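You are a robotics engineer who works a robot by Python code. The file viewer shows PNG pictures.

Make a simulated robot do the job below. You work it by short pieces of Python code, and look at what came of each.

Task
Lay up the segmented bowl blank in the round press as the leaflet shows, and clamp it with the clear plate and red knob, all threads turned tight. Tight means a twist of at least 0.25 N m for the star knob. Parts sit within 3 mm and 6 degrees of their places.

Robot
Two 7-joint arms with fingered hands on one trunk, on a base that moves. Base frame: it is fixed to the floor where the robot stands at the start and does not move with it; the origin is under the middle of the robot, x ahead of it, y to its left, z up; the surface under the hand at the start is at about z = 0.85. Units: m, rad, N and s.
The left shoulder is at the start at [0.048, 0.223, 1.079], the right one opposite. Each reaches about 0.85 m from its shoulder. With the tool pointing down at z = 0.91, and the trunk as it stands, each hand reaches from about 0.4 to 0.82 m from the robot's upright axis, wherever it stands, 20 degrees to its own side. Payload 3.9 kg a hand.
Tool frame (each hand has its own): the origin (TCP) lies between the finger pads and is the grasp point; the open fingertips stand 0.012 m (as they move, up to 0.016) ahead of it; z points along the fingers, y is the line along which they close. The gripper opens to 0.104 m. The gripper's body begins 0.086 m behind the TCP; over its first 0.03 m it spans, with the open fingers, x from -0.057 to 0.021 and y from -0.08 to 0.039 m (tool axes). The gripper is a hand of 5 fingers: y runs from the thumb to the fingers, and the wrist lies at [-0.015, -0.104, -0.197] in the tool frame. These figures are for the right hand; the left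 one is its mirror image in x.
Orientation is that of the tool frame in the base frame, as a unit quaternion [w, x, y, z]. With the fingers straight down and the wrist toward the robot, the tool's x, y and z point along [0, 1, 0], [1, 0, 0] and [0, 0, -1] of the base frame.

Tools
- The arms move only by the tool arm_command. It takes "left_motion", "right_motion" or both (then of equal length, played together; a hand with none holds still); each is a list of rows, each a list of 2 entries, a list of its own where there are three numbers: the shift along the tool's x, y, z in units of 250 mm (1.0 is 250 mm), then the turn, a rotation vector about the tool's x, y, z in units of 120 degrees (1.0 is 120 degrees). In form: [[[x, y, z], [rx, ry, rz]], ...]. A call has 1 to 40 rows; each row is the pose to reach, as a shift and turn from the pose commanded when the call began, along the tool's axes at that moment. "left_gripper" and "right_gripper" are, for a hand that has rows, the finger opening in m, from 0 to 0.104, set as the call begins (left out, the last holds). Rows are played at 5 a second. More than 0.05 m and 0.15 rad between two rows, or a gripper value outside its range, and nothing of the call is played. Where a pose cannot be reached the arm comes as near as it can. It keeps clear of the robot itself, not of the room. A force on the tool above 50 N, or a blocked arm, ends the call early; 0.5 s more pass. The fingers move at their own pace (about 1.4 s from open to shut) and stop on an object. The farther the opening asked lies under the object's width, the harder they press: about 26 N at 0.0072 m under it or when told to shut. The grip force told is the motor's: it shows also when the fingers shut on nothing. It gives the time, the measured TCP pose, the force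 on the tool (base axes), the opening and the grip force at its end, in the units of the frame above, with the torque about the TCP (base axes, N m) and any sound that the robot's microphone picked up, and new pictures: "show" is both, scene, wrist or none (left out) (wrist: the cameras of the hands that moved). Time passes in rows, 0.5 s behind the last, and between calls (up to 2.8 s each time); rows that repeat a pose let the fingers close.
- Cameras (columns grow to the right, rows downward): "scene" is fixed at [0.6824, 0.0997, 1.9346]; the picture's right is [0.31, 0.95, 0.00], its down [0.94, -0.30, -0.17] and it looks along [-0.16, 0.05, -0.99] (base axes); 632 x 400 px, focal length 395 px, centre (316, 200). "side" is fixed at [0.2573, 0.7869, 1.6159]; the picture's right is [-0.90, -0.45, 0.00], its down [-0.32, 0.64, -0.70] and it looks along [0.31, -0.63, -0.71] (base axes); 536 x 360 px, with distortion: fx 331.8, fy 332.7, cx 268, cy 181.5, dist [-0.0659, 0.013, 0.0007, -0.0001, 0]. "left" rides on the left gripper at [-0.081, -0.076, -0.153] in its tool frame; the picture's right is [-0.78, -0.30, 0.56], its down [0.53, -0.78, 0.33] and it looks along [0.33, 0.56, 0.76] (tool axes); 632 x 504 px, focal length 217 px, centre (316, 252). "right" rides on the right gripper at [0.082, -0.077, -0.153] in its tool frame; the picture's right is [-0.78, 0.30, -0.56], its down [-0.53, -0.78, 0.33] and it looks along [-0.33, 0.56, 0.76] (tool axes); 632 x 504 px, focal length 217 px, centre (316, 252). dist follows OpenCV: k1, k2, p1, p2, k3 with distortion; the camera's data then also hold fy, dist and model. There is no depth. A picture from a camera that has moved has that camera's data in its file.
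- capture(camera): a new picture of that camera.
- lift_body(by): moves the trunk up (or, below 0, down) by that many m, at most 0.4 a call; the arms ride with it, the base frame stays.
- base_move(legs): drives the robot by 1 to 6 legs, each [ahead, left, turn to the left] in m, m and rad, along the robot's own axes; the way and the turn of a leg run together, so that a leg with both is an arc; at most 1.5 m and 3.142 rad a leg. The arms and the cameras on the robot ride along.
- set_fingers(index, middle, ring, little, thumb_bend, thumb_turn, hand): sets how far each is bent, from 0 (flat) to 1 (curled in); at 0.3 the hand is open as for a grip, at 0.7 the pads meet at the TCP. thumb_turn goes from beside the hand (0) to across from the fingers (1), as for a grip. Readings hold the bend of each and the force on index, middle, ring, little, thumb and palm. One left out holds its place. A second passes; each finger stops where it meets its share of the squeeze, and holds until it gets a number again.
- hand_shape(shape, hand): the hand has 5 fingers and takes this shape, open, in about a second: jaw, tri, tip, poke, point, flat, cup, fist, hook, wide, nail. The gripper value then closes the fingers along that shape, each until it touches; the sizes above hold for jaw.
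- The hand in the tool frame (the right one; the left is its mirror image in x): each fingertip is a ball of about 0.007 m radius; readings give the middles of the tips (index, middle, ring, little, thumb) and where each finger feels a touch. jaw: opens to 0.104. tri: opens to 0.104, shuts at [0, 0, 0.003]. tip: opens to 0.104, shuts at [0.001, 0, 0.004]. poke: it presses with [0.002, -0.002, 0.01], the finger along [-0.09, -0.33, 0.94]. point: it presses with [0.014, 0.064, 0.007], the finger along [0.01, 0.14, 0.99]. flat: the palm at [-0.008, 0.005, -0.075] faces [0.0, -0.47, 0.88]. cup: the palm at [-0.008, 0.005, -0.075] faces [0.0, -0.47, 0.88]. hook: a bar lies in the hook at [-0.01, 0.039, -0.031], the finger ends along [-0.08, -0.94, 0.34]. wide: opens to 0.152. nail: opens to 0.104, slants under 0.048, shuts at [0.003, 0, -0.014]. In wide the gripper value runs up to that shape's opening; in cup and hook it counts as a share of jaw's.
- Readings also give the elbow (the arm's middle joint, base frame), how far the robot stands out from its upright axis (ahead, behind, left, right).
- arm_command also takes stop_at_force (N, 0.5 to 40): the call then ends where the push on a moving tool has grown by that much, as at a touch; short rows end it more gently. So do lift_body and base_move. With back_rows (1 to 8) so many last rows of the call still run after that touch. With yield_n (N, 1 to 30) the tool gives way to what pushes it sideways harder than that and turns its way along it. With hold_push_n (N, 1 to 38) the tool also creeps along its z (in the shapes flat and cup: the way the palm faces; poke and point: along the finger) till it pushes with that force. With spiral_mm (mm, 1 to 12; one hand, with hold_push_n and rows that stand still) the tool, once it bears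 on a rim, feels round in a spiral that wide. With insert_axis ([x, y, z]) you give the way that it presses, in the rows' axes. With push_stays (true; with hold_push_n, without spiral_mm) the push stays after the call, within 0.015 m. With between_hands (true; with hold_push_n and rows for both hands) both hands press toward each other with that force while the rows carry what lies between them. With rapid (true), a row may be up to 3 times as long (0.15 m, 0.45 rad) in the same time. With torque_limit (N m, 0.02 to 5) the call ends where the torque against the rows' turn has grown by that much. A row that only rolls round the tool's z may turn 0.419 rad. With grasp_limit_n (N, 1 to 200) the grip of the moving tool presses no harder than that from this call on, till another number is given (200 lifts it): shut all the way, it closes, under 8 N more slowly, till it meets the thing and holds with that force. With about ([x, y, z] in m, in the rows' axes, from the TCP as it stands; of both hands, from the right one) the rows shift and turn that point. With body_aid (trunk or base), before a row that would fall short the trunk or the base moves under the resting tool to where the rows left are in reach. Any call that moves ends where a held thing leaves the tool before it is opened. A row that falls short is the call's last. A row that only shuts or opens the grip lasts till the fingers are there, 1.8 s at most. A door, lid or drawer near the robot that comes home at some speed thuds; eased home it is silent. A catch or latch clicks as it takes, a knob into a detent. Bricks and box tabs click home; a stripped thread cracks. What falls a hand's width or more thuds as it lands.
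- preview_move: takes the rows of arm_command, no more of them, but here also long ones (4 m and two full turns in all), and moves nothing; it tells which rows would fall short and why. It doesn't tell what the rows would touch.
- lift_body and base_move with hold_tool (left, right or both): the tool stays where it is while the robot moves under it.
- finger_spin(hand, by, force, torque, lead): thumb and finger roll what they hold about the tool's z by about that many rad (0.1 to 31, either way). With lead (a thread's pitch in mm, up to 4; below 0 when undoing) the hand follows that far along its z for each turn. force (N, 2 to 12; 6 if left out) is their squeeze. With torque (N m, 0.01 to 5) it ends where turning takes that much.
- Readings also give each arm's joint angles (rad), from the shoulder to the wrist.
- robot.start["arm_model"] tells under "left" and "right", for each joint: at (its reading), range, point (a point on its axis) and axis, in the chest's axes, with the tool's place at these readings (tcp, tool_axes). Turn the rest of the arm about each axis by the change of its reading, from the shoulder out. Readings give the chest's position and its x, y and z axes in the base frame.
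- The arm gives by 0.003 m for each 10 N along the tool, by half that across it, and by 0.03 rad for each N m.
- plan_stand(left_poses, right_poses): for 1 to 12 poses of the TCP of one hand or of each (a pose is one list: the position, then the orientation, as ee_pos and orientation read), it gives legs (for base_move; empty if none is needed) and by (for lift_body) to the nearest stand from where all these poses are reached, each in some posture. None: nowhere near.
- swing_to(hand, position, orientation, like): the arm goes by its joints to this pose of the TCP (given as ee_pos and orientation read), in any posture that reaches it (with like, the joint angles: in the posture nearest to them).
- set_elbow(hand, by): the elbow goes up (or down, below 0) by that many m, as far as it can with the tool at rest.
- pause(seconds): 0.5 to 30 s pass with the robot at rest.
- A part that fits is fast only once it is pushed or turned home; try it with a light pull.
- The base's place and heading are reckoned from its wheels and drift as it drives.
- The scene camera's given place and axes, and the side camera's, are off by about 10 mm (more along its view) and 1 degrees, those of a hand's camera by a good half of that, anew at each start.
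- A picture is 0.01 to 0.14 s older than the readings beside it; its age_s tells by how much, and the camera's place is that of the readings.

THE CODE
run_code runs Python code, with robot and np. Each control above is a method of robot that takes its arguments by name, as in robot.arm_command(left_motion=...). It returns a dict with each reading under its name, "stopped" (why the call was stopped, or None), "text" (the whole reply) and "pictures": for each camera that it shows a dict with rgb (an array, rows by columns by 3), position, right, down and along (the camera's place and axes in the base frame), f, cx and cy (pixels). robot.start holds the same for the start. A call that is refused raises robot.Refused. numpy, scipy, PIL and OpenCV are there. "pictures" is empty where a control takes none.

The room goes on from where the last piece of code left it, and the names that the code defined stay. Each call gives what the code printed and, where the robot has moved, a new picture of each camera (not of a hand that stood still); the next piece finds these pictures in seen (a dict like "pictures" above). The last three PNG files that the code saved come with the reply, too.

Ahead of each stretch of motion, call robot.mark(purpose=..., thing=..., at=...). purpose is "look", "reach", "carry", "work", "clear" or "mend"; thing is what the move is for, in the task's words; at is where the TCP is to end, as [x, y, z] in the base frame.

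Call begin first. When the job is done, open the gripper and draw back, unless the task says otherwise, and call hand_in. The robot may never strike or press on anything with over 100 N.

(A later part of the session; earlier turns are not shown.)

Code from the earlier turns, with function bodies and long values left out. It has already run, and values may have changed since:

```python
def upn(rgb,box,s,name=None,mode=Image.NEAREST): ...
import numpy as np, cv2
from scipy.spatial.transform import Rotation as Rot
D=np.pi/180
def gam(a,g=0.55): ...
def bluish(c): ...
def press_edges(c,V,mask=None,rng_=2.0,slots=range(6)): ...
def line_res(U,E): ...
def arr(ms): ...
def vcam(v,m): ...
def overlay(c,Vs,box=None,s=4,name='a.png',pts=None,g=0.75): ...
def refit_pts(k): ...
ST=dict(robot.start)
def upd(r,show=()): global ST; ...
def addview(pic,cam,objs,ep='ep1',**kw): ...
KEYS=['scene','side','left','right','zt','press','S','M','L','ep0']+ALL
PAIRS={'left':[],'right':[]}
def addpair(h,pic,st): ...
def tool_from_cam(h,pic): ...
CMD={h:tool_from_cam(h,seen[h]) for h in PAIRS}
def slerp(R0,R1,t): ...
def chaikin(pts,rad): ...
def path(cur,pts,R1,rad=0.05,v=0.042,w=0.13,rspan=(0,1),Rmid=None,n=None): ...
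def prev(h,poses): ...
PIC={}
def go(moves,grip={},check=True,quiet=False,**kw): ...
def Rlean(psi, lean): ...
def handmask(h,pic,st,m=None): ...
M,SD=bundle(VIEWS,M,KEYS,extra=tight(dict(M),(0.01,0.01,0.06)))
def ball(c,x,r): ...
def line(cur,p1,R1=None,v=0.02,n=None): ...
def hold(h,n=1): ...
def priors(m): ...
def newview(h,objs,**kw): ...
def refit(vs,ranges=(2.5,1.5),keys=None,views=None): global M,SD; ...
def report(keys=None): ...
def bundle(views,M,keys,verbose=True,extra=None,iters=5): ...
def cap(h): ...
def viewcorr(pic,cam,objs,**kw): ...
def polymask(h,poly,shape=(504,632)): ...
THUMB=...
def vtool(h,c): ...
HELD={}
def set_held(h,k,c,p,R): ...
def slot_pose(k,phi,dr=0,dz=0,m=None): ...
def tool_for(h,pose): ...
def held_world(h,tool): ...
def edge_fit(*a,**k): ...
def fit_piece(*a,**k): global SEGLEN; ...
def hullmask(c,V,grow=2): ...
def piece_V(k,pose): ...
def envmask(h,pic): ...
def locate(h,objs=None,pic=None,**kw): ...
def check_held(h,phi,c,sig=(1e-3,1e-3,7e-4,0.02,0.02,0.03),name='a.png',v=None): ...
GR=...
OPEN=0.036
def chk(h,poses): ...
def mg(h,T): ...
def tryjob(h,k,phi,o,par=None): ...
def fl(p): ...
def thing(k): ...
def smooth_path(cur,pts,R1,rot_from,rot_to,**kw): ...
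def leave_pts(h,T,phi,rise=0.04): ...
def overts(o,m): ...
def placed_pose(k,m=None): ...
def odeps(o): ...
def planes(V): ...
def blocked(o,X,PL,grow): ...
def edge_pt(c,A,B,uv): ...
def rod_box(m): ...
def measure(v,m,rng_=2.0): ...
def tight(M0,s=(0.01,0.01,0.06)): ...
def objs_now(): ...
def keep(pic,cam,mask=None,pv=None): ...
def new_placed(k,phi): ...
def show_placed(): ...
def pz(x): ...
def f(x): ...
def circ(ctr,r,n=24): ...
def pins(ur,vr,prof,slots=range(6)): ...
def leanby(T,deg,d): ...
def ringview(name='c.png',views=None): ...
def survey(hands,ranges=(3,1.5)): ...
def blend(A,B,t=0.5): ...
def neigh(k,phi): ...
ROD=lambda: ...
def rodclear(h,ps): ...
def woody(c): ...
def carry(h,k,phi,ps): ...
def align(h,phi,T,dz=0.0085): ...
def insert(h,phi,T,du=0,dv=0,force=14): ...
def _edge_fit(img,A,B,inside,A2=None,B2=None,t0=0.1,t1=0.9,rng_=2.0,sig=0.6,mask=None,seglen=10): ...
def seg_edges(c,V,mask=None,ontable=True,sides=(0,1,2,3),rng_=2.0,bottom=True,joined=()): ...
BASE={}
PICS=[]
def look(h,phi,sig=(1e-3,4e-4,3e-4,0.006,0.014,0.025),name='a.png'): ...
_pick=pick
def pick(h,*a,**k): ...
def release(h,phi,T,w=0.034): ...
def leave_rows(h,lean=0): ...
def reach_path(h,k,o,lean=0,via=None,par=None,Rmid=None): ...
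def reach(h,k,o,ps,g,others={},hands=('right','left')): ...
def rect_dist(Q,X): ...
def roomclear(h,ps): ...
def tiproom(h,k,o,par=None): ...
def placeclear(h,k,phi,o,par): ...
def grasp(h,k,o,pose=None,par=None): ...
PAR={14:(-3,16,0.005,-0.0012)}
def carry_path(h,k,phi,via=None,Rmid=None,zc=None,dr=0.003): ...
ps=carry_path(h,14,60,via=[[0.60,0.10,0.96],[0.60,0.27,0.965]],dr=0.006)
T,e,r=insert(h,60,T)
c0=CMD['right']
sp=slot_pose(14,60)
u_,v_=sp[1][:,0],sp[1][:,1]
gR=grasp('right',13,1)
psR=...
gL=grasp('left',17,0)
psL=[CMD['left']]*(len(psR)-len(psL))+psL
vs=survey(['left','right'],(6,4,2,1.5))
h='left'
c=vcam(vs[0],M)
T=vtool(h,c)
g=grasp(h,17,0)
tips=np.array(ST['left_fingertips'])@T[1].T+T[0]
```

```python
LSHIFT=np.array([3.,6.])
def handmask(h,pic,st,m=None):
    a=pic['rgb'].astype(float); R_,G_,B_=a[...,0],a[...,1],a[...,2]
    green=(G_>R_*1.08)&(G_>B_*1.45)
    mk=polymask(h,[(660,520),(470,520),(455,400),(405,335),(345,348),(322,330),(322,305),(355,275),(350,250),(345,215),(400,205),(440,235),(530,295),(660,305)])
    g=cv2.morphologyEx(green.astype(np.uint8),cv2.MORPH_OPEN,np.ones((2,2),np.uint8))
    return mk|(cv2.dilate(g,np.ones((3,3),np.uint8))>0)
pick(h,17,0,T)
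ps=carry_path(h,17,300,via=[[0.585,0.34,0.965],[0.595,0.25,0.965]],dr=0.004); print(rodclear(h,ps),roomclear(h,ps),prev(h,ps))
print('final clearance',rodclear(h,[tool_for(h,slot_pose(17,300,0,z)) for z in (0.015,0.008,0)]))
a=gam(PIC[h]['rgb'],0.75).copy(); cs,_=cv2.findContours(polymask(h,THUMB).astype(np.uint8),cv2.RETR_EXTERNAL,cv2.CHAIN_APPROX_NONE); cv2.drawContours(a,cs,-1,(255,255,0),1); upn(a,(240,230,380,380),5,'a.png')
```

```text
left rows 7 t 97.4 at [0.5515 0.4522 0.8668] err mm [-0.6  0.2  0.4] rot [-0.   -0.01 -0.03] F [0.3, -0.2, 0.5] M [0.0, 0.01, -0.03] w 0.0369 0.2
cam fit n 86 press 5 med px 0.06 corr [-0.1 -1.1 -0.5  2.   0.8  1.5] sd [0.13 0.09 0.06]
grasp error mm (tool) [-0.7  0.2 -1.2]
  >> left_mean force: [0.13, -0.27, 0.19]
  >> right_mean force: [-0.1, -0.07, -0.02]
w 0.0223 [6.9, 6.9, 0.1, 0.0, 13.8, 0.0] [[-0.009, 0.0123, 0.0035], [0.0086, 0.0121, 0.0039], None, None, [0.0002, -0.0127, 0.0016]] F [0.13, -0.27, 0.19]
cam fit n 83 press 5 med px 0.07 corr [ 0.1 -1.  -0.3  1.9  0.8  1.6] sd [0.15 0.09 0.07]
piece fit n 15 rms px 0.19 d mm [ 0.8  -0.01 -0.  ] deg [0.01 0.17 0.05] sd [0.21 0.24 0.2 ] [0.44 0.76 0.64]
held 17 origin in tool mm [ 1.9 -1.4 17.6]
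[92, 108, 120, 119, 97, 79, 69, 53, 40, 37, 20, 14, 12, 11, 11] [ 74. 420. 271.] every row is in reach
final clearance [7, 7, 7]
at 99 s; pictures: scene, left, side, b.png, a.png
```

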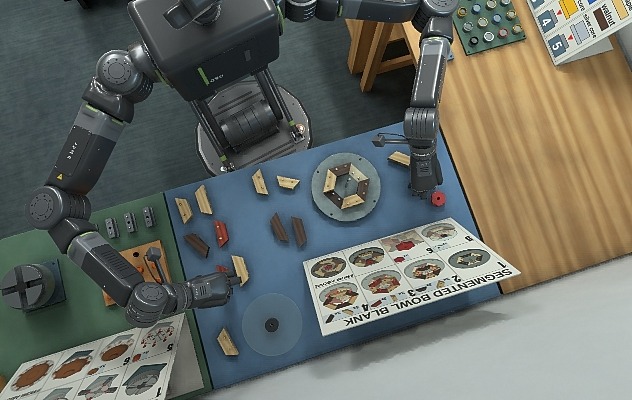

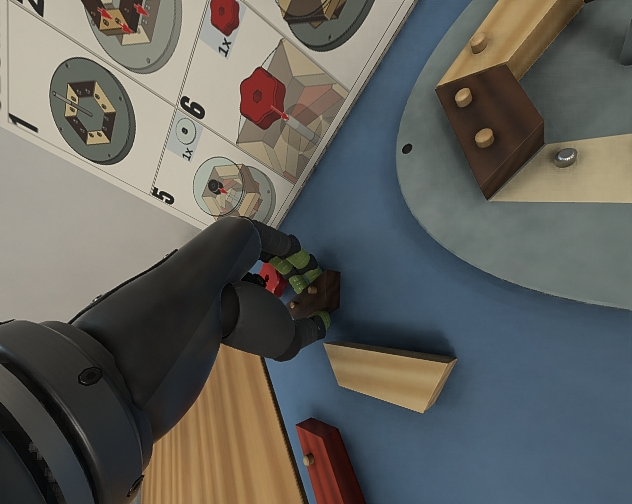

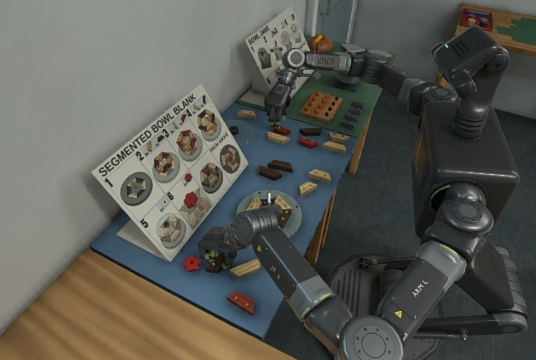

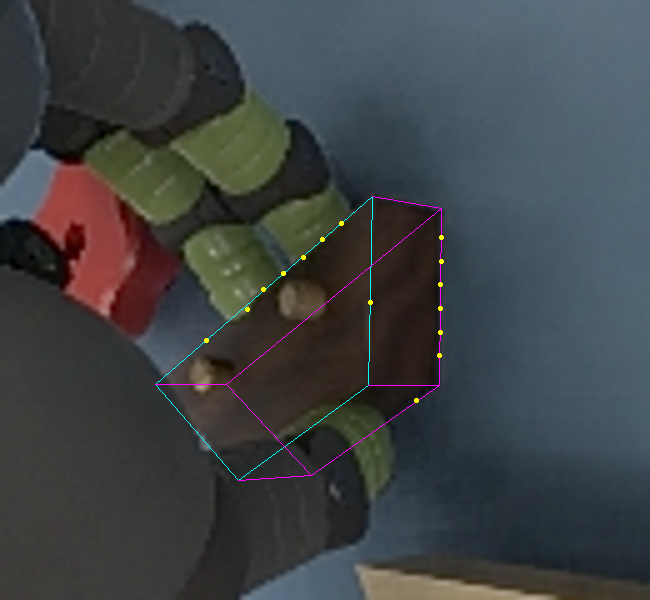

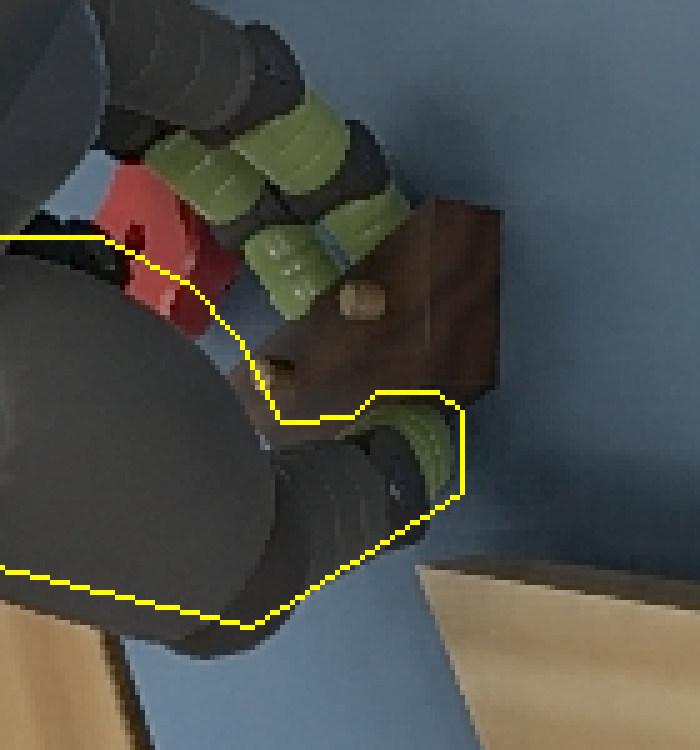

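```python
LSHIFT=np.array([0.,8.])
T,e=carry(h,17,300,ps); print(ST['left_finger forces'],ST['left_joint angles'])
if np.abs(e[:2]).max()<0.008 and np.linalg.norm(ST['left_ft_force'])<2.5:
    v=keep(PIC[h],h,envmask(h,PIC[h])); refit([v],(3,1.5)); print(M['left']); T,e=look(h,300,name=None)
    T,e,r=align(h,300,T)
```

```text
left rows 15 t 102.5 at [0.5243 0.2126 0.9041] err mm [-0.8 -0.6 -1.6] rot [ 0.19 -0.06  0.19] F [0.1, 0.1, -0.4] M [0.01, 0.01, 0.01] w 0.0214 16.1
cam fit n 181 press 8 med px 0.12 corr [-1.3 -1.8  0.5 -1.6 -0.3  1.7] sd [0.08 0.09 0.05]
piece fit n 13 rms px 0.08 d mm [-0.21  0.05  0.  ] deg [-0.01 -0.06  0.3 ] sd [0.2  0.26 0.28] [0.34 0.76 0.36]
piece vs slot (u,v,z) mm [ 5.77 -0.74 20.38] [0.23 0.17 0.5 ]
held 17 origin in tool mm [ 1.9 -1.6 17.6]
[6.9, 6.6, 0.1, 0.0, 13.5, 0.1] [1.602, 0.757, -1.349, 1.976, 1.365, -1.112, -0.098]
n 3276 median px 0.087 rms 0.196
[ 0.0023 -0.0044  0.0007  0.0047  0.0016 -0.0051]
cam fit n 181 press 8 med px 0.10 corr [-0.7 -0.8  0.1 -1.  -0.3  1.4] sd [0.08 0.09 0.05]
piece fit n 14 rms px 0.29 d mm [0.75 0.44 0.19] deg [-0.04 -0.2   0.3 ] sd [0.2  0.27 0.28] [0.34 0.76 0.37]
piece vs slot (u,v,z) mm [ 5.92 -0.88 20.23] [0.18 0.   0.57]
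held 17 origin in tool mm [ 2.3 -0.6 17.5]
left rows 5 t 103.8 at [0.5225 0.2173 0.8917] err mm [-0.4  0.  -1.3] rot [ 0.04 -0.19  0.01] F [-0.2, 0.2, 0.0] M [0.01, 0.01, 0.03] w 0.0215 16.1
[6.9, 6.5, 0.1, 0.1, 13.4, 0.0] [[-0.0091, 0.0131, 0.0039], [0.0085, 0.0117, 0.0033], None, None, [-0.0011, -0.0133, 0.0024]]
cam fit n 180 press 7 med px 0.09 corr [-1.4 -0.9  0.4 -1.9  1.4  0.4] sd [0.07 0.08 0.05]
piece fit n 12 rms px 0.24 d mm [ 0.22 -0.07 -0.01] deg [-0.03  0.11  1.29] sd [0.21 0.29 0.27] [0.33 0.77 0.4 ]
piece vs slot (u,v,z) mm [ 0.54 -0.19  7.75] [0.19 0.37 1.04]
held 17 origin in tool mm [ 1.8 -1.2 17.6]
at 104 s; pictures: scene, left, side, a.png
```

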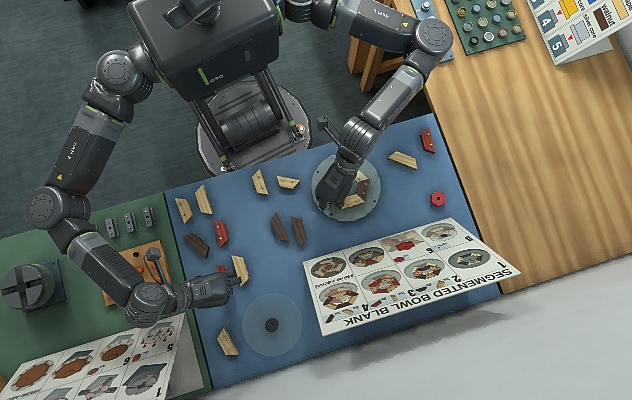

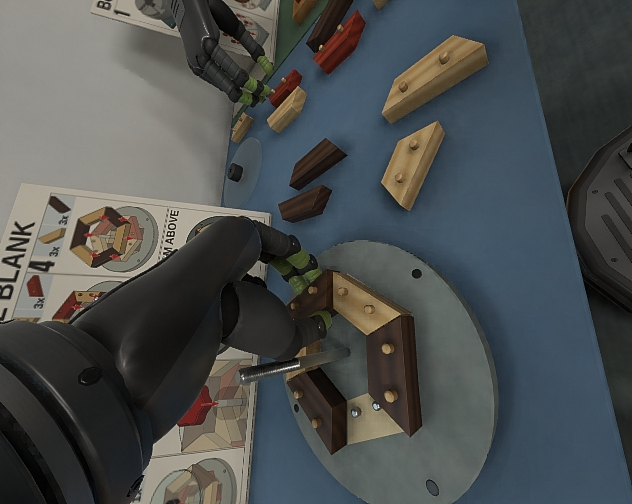

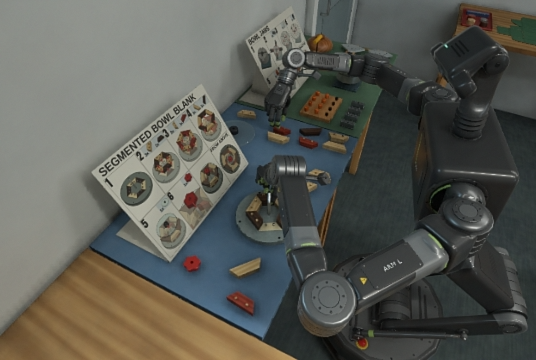

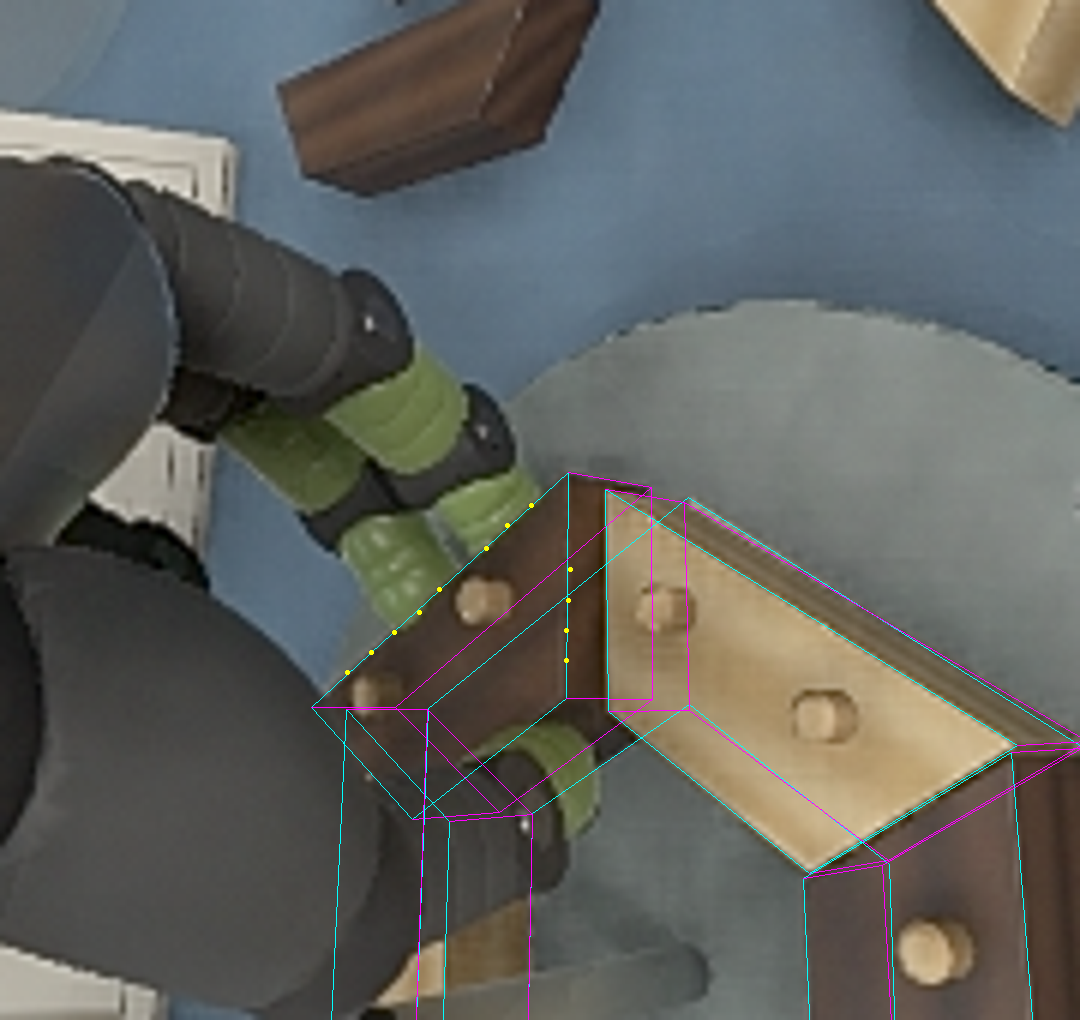

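```python
def cam_in_tool(h,cal):
    a=np.mean(PAIRS[h],0); Rc=Rot.from_rotvec(a[3:]).as_matrix().T   # camera axes in tool
    return a[:3]+Rc@cal[:3],Rc@Rot.from_rotvec(cal[3:]).as_matrix()
BASEC={}
def store_base(h,held,cal):
    pc_,Rc=cam_in_tool(h,cal); BASEC[h]=(held[0],Rc.T@(held[1]-pc_),Rc.T@held[2])
def get_base(h):
    pc_,Rc=cam_in_tool(h,M[h]); k,p,R=BASEC[h]; return (k,pc_+Rc@p,Rc@R)
store_base(h,BASE[h],np.array([0.0031,-0.004,0.0003,0.0043,0.0012,-0.0066]))
def pick(h,*a,**k):
    _pick(h,*a,**k); store_base(h,HELD[h],M[h]); PICS.append((h,PIC[h],None))
def heldmask(h,c,k,phi):
    mk=polymask(h,THUMB)
    return mk
def look(h,phi,sig=(1e-3,4e-4,3e-4,0.006,0.014,0.025),name='a.png'):
    c,v=locate(h,objs_now()); PICS.append((h,PIC[h],c)); HELD[h]=get_base(h)
    p,R,T=check_held(h,phi,c,sig,name,v); set_held(h,HELD[h][0],c,p,R); sp=slot_pose(HELD[h][0],phi)
    return T,(p-sp[0])@sp[1]
T,e=look(h,300,name=None)
T,e,r=insert(h,300,T)
if abs(e[2])<0.0012: T=release(h,300,T)
```

```text
cam fit n 181 press 7 med px 0.10 corr [-1.4 -0.9  0.4 -2.   1.4  0.5] sd [0.07 0.08 0.05]
piece fit n 12 rms px 0.34 d mm [-0.72 -0.45 -0.22] deg [0.09 0.01 1.39] sd [0.21 0.29 0.27] [0.33 0.76 0.44]
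piece vs slot (u,v,z) mm [ 0.42 -0.09  7.96] [0.34 0.31 1.07]
held 17 origin in tool mm [ 1.9 -1.3 17.5]
left rows 7 t 105.7 at [0.5232 0.2166 0.8841] err mm [-0.2 -0.4  0.7] rot [0.   0.01 0.11] F [0.1, 0.5, 0.8] M [-0.01, -0.02, 0.0] w 0.0221 16.0
[7.6, 6.7, 0.0, 0.0, 14.9, 0.0] [[-0.0082, 0.0125, 0.0046], [0.009, 0.0118, 0.0043], None, None, [0.0005, -0.0136, 0.0018]] F slot [-0.3836  0.3359  0.8   ]
cam fit n 181 press 7 med px 0.12 corr [-0.5  0.7  0.   0.   0.8  0.5] sd [0.07 0.08 0.05]
piece fit n 14 rms px 0.14 d mm [-0.43 -0.84 -0.31] deg [ 0.29 -0.78  1.3 ] sd [0.35 0.55 0.53] [0.96 0.87 0.71]
piece vs slot (u,v,z) mm [ 0.89 -0.23 -0.35] [ 0.16 -0.73 -0.  ]
held 17 origin in tool mm [ 1.5 -0.7 17.3]
open 0.0349 [0.1, 0.1, 0.0, 0.1, 0.1, 0.0] None F [0.3, 0.9, -0.4]
cam fit n 183 press 7 med px 0.12 corr [-0.6  0.8  0.1  0.1  1.   0.2] sd [0.07 0.08 0.05]
piece fit n 12 rms px 0.35 d mm [ 0.45 -0.61 -0.06] deg [ 0.61 -0.46  0.43] sd [0.41 0.62 0.6 ] [1.24 0.99 0.86]
tips in piece [[24.9, -12.5, 8.5], [25.6, 2.0, 12.8], [-22.7, -3.1, 13.8]] dy -0.4
at 107 s; pictures: scene, left, side, a.png
```

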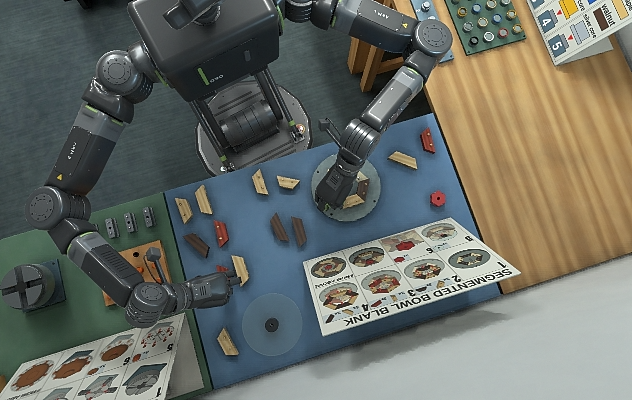

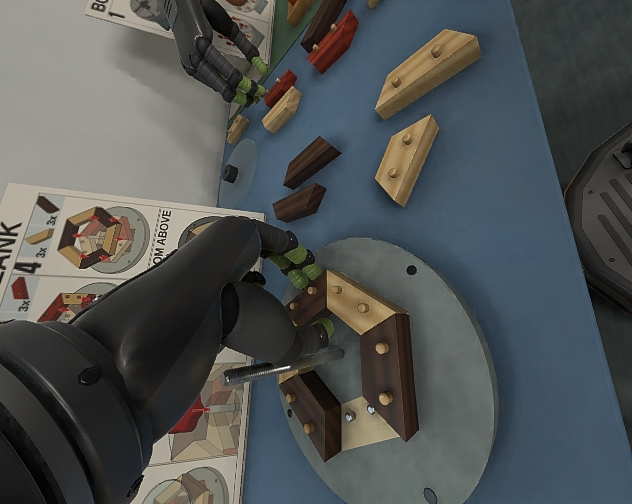

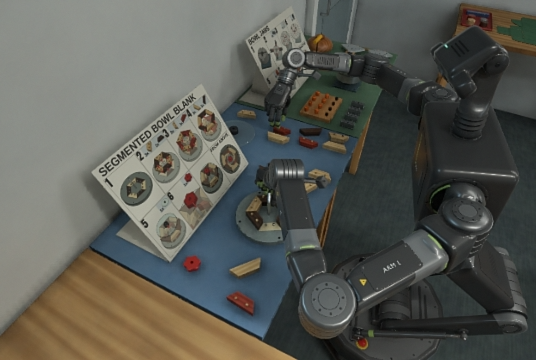

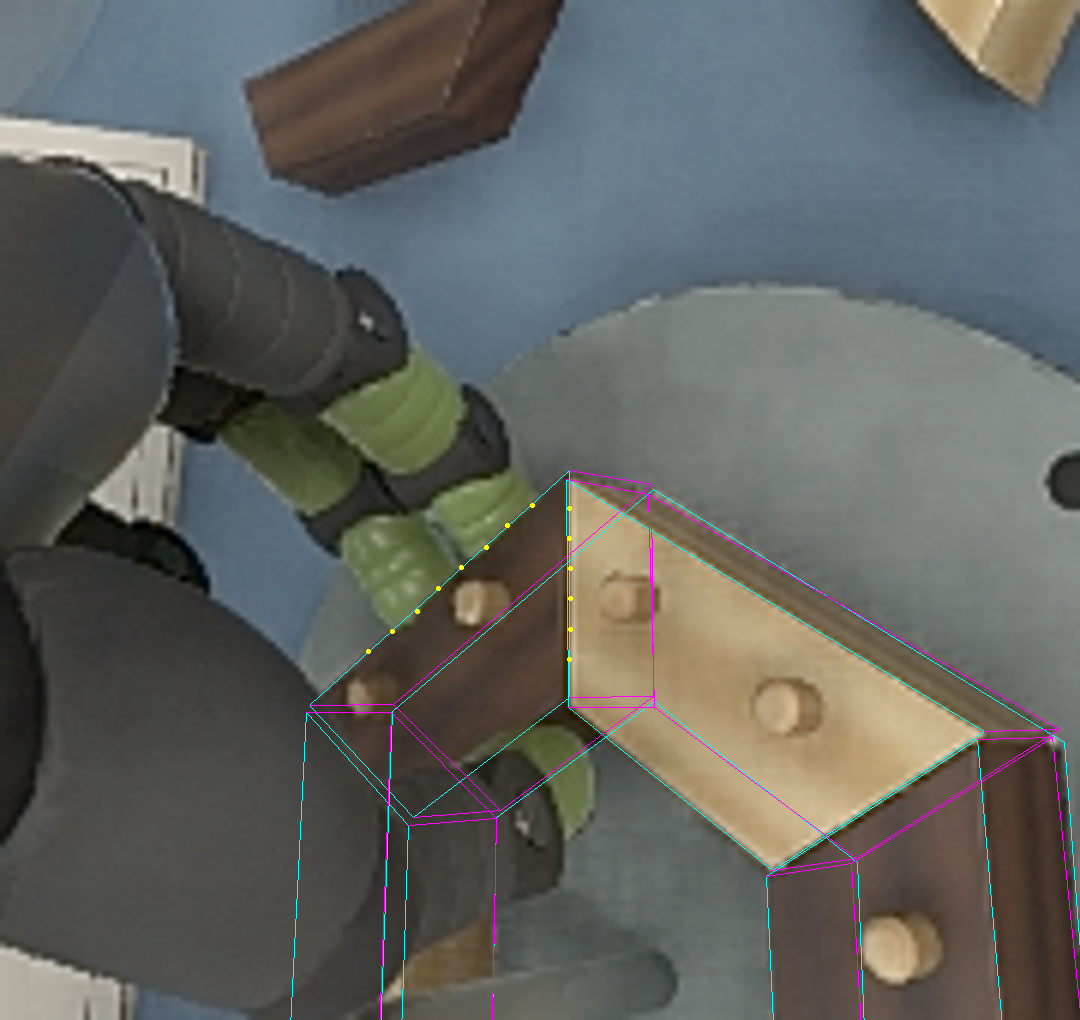

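```python
ps,g=reach_path(h,5,1); print(rodclear(h,ps),roomclear(h,ps))
T=reach(h,5,1,ps,g)
```

```text
[7, 7, 8, 16, 51, 71, 89, 93, 101, 101, 101, 100] [100. 394. 321.]
left rows 12 t 111.0 at [0.4498 0.1148 0.8966] err mm [-1.2  1.9  1.9] rot [-0.24  0.2  -0.24] F [0.3, -0.8, 0.2] M [-0.02, -0.03, 0.0] w 0.0365 0.0
n 3667 median px 0.089 rms 0.197
placed #8 at 240: u -0.0 v 0.2 z 0.3 mm yaw 1.6 deg sd [0.1 0.1 0.1]
placed #11 at 180: u -0.3 v 0.6 z 0.1 mm yaw 1.5 deg sd [0.1 0.1 0.1]
placed #3 at 0: u -0.1 v -0.2 z 0.1 mm yaw 0.3 deg sd [0.1 0.1 0.1]
placed #14 at 60: u 0.2 v -0.9 z 0.3 mm yaw 0.2 deg sd [0.1 0.1 0.1]
placed #17 at 300: u -0.0 v -0.1 z -0.0 mm yaw 0.0 deg sd [0.3 0.4 0.2]
to go [  0.5  -1.6 -30.1] [ 0.19 -0.25  0.21]
at 111 s; pictures: scene, left, side, c.png
```

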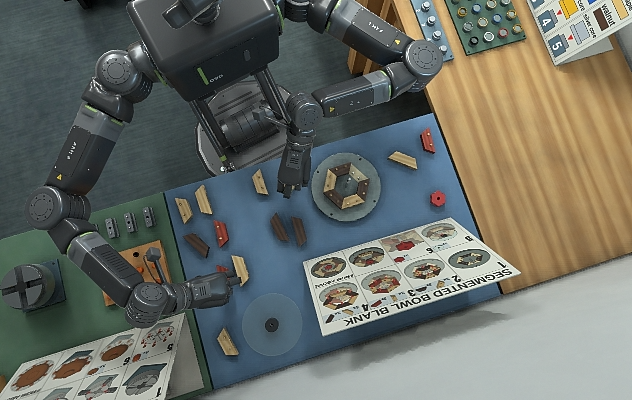

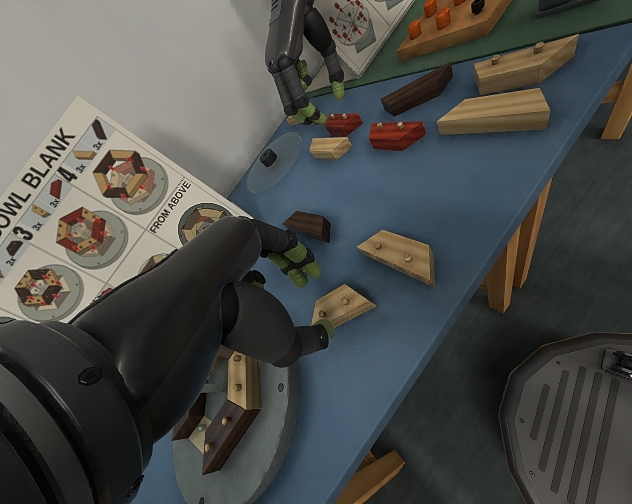

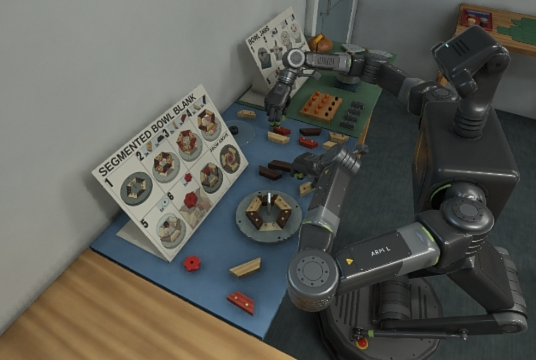

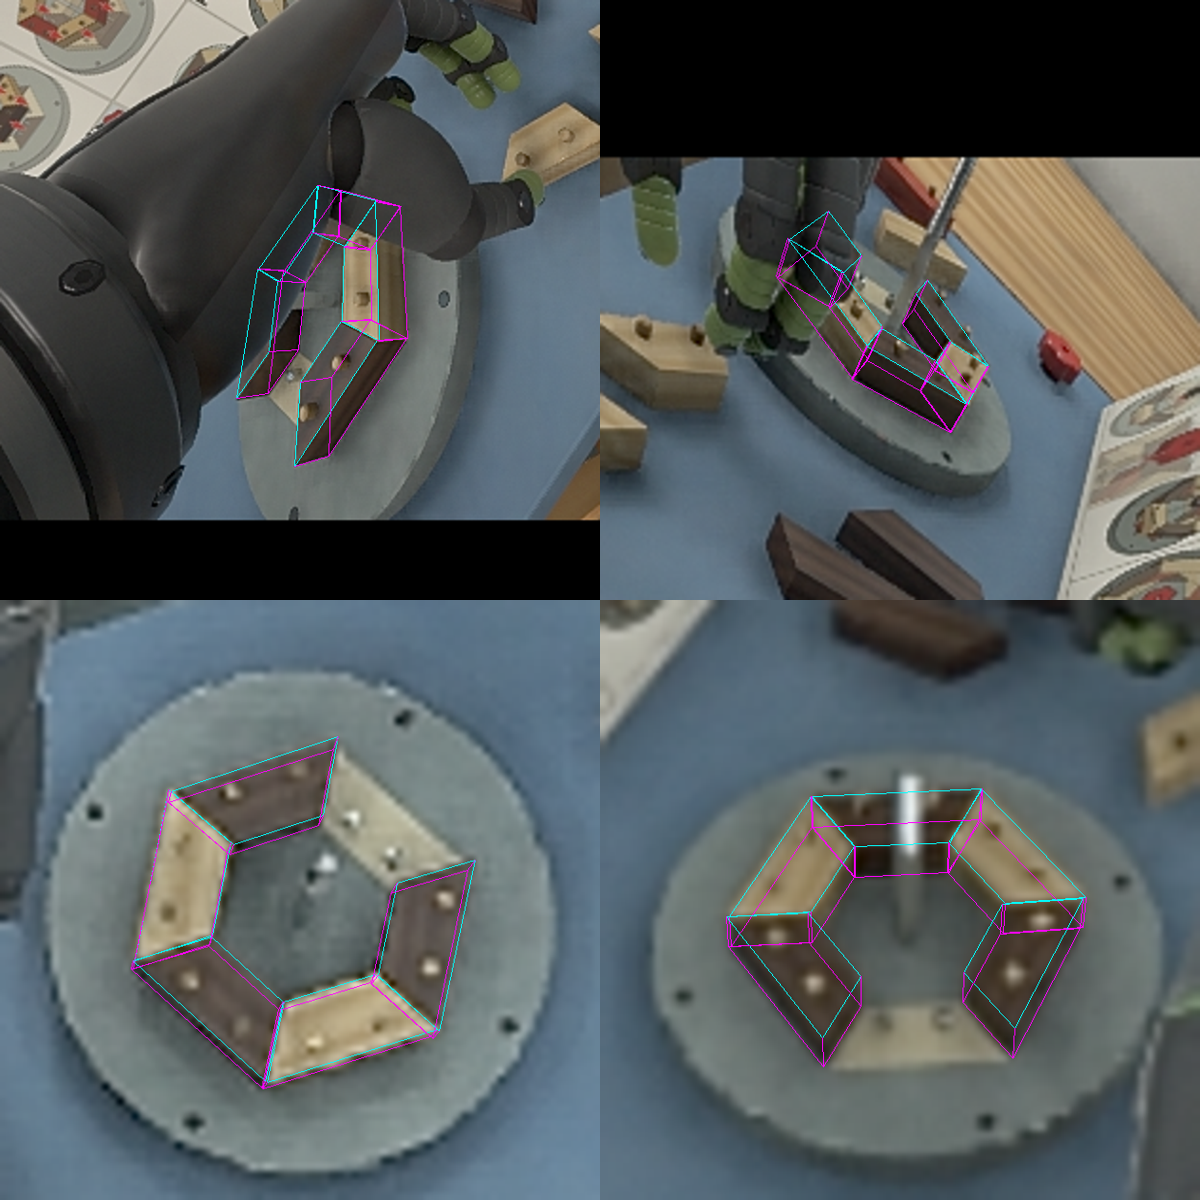

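```python
pick(h,5,1,T)
ps=carry_path(h,5,120,via=[[0.42,0.22,0.95]],dr=0.004); rc=rodclear(h,ps); print(rc,roomclear(h,ps),prev(h,ps))
print('final clearance',rodclear(h,[tool_for(h,slot_pose(5,120,0,z)) for z in (0.015,0.008,0)]))
if min(rc)>=2:
    T,e=carry(h,5,120,ps); print(ST['left_finger forces'],ST['left_joint angles'])
    if np.abs(e[:2]).max()<0.008 and np.linalg.norm(ST['left_ft_force'])<2.5: T,e,r=align(h,120,T)
```

```text
left rows 6 t 112.8 at [0.4508 0.1133 0.8656] err mm [-0.2  0.3 -0.2] rot [-0.16  0.27 -0.14] F [-0.1, 0.0, -0.2] M [0.01, 0.01, 0.02] w 0.0365 0.2
cam fit n 144 press 0 med px 0.08 corr [-0.7 -0.4 -0.2  1.   0.9 -0.2] sd [0.09 0.07 0.05]
grasp error mm (tool) [ 0.2  0.2 -0.4]
  >> left_mean force: [0.06, 0.06, 0.0]
  >> right_mean force: [-0.18, 0.12, 0.09]
w 0.0226 [4.7, 5.7, 0.0, 0.0, 10.5, 0.0] [[-0.0088, 0.013, 0.0036], [0.0081, 0.0122, 0.0028], None, None, [0.0002, -0.0138, 0.0024]] F [0.06, 0.06, 0.0]
cam fit n 138 press 0 med px 0.09 corr [-0.5 -0.4 -0.3  0.9  0.8 -0.1] sd [0.1  0.08 0.05]
piece fit n 23 rms px 0.09 d mm [-0.02 -0.   -0.  ] deg [-0.07  0.26  1.19] sd [0.17 0.16 0.19] [0.37 0.47 0.43]
held 5 origin in tool mm [-2.6 -2.2 15.9]
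[100, 101, 83, 59, 43, 36, 31, 34, 15, 8, 7, 6, 5] [140. 391. 367.] every row is in reach
final clearance [2, 2, 2]
left rows 13 t 117.3 at [0.4837 0.3047 0.904 ] err mm [-0.8  2.1 -1.2] rot [ 0.15 -0.16  0.23] F [0.1, 0.0, -0.4] M [0.01, 0.03, 0.02] w 0.0204 16.2
cam fit n 116 press 0 med px 0.13 corr [-0.3 -1.2 -0.7  0.   0.4  0. ] sd [0.14 0.14 0.11]
piece fit n 20 rms px 0.36 d mm [-0.28 -0.27  0.12] deg [-0.19  0.59  0.07] sd [0.23 0.16 0.27] [0.3  0.59 0.44]
piece vs slot (u,v,z) mm [ 5.49  0.02 21.09] [-0.39  0.53  0.28]
held 5 origin in tool mm [-2.3 -1.9 15.8]
[6.9, 7.7, 0.0, 0.1, 14.5, 0.0] [1.484, 1.075, -1.237, 1.894, 1.883, -1.061, -0.543]
left rows 5 t 118.7 at [0.4862 0.2992 0.8918] err mm [ 0.2 -0.2 -0.8] rot [-0.2   0.03  0.38] F [1.5, 1.5, 0.9] M [-0.11, 0.02, 0.11] w 0.0204 16.2
[6.2, 10.1, 0.1, 0.0, 14.1, 0.0] [[-0.0084, 0.0126, 0.0034], [0.0085, 0.0135, 0.0037], None, None, [0.0008, -0.0139, 0.0029]]
cam fit n 124 press 0 med px 0.14 corr [-0.5 -0.6 -0.7  0.5 -1.   0.6] sd [0.12 0.12 0.11]
piece fit n 18 rms px 0.14 d mm [-0.12 -0.46  0.19] deg [-0.1   0.21 -0.74] sd [0.22 0.15 0.27] [0.27 0.55 0.4 ]
piece vs slot (u,v,z) mm [ 0.04 -0.22  8.9 ] [ 0.17 -0.17 -0.43]
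held 5 origin in tool mm [-2.1 -2.1 15.8]
at 119 s; pictures: scene, left, side, b.png, a.png
```

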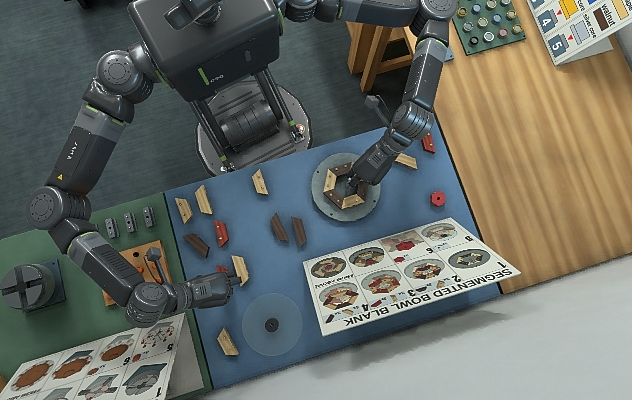

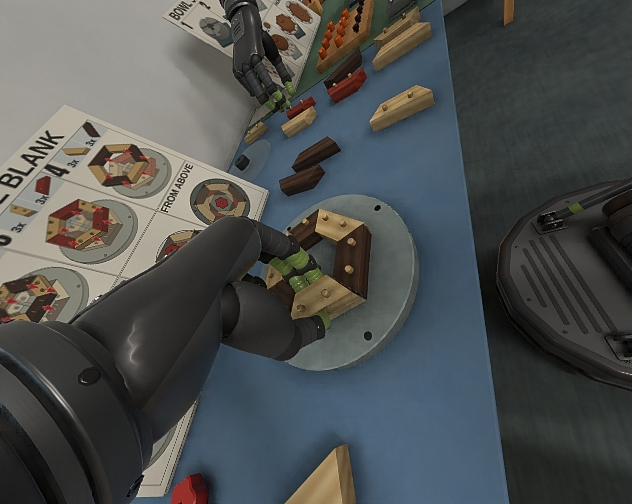

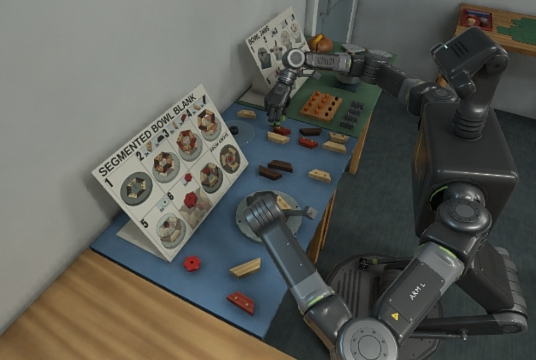

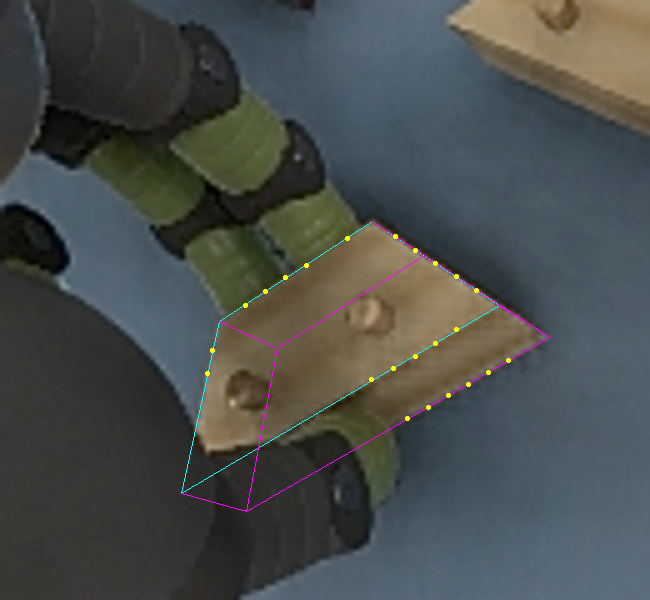

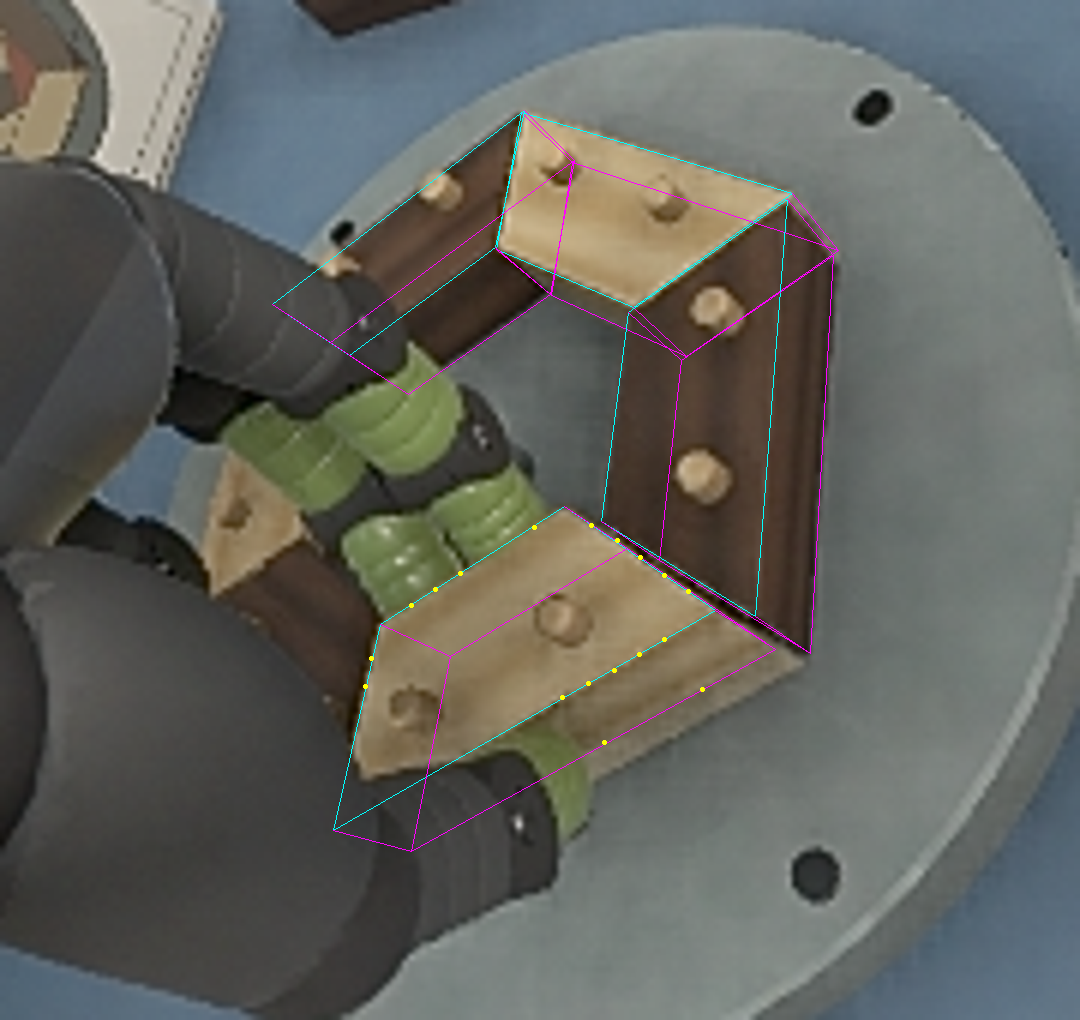

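```python
T,e,r=insert(h,120,T)
if abs(e[2])<0.0012: T=release(h,120,T,0.033)
```

```text
left rows 7 t 120.4 at [0.4846 0.2985 0.8828] err mm [-1.3 -0.8 -0. ] rot [-0.25  0.24 -0.25] F [1.4, 1.5, 3.1] M [-0.1, 0.08, 0.12] w 0.0203 16.5
[7.0, 10.8, 0.1, 0.0, 15.0, 0.0] [[-0.0081, 0.0124, 0.003], [0.0084, 0.0129, 0.0045], None, None, [-0.0004, -0.0138, 0.003]] F slot [ 0.6041 -1.9609  3.1   ]
cam fit n 123 press 0 med px 0.15 corr [-1.9 -0.1 -0.5 -2.  -1.2  0.7] sd [0.12 0.12 0.1 ]
piece fit n 22 rms px 0.10 d mm [-0.26 -0.4   0.07] deg [-0.68  0.43 -0.52] sd [0.34 0.27 0.47] [0.57 0.57 0.45]
piece vs slot (u,v,z) mm [0.23 0.03 0.08] [-0.35  0.25  0.03]
held 5 origin in tool mm [-2.2 -2.  16. ]
open 0.0343 [0.6, 2.3, 0.0, 0.0, 0.0, 0.0] [[-0.0057, 0.0453, -0.0339], [0.001, 0.0481, -0.0339], None, None, None] F [2.5, 0.2, 0.5]
cam fit n 125 press 0 med px 0.15 corr [ 0.  -1.6  1.4  1.   0.2  0.4] sd [0.11 0.12 0.1 ]
piece fit n 24 rms px 0.10 d mm [ 0.17 -0.02 -0.23] deg [-0.1  -0.13  0.14] sd [0.37 0.25 0.51] [0.5  0.56 0.45]
tips in piece [[-23.6, 6.0, 14.3], [-25.1, -10.9, 14.4], [23.6, -2.7, 10.9]] dy 0.1
at 123 s; pictures: scene, left, side, a.png
```

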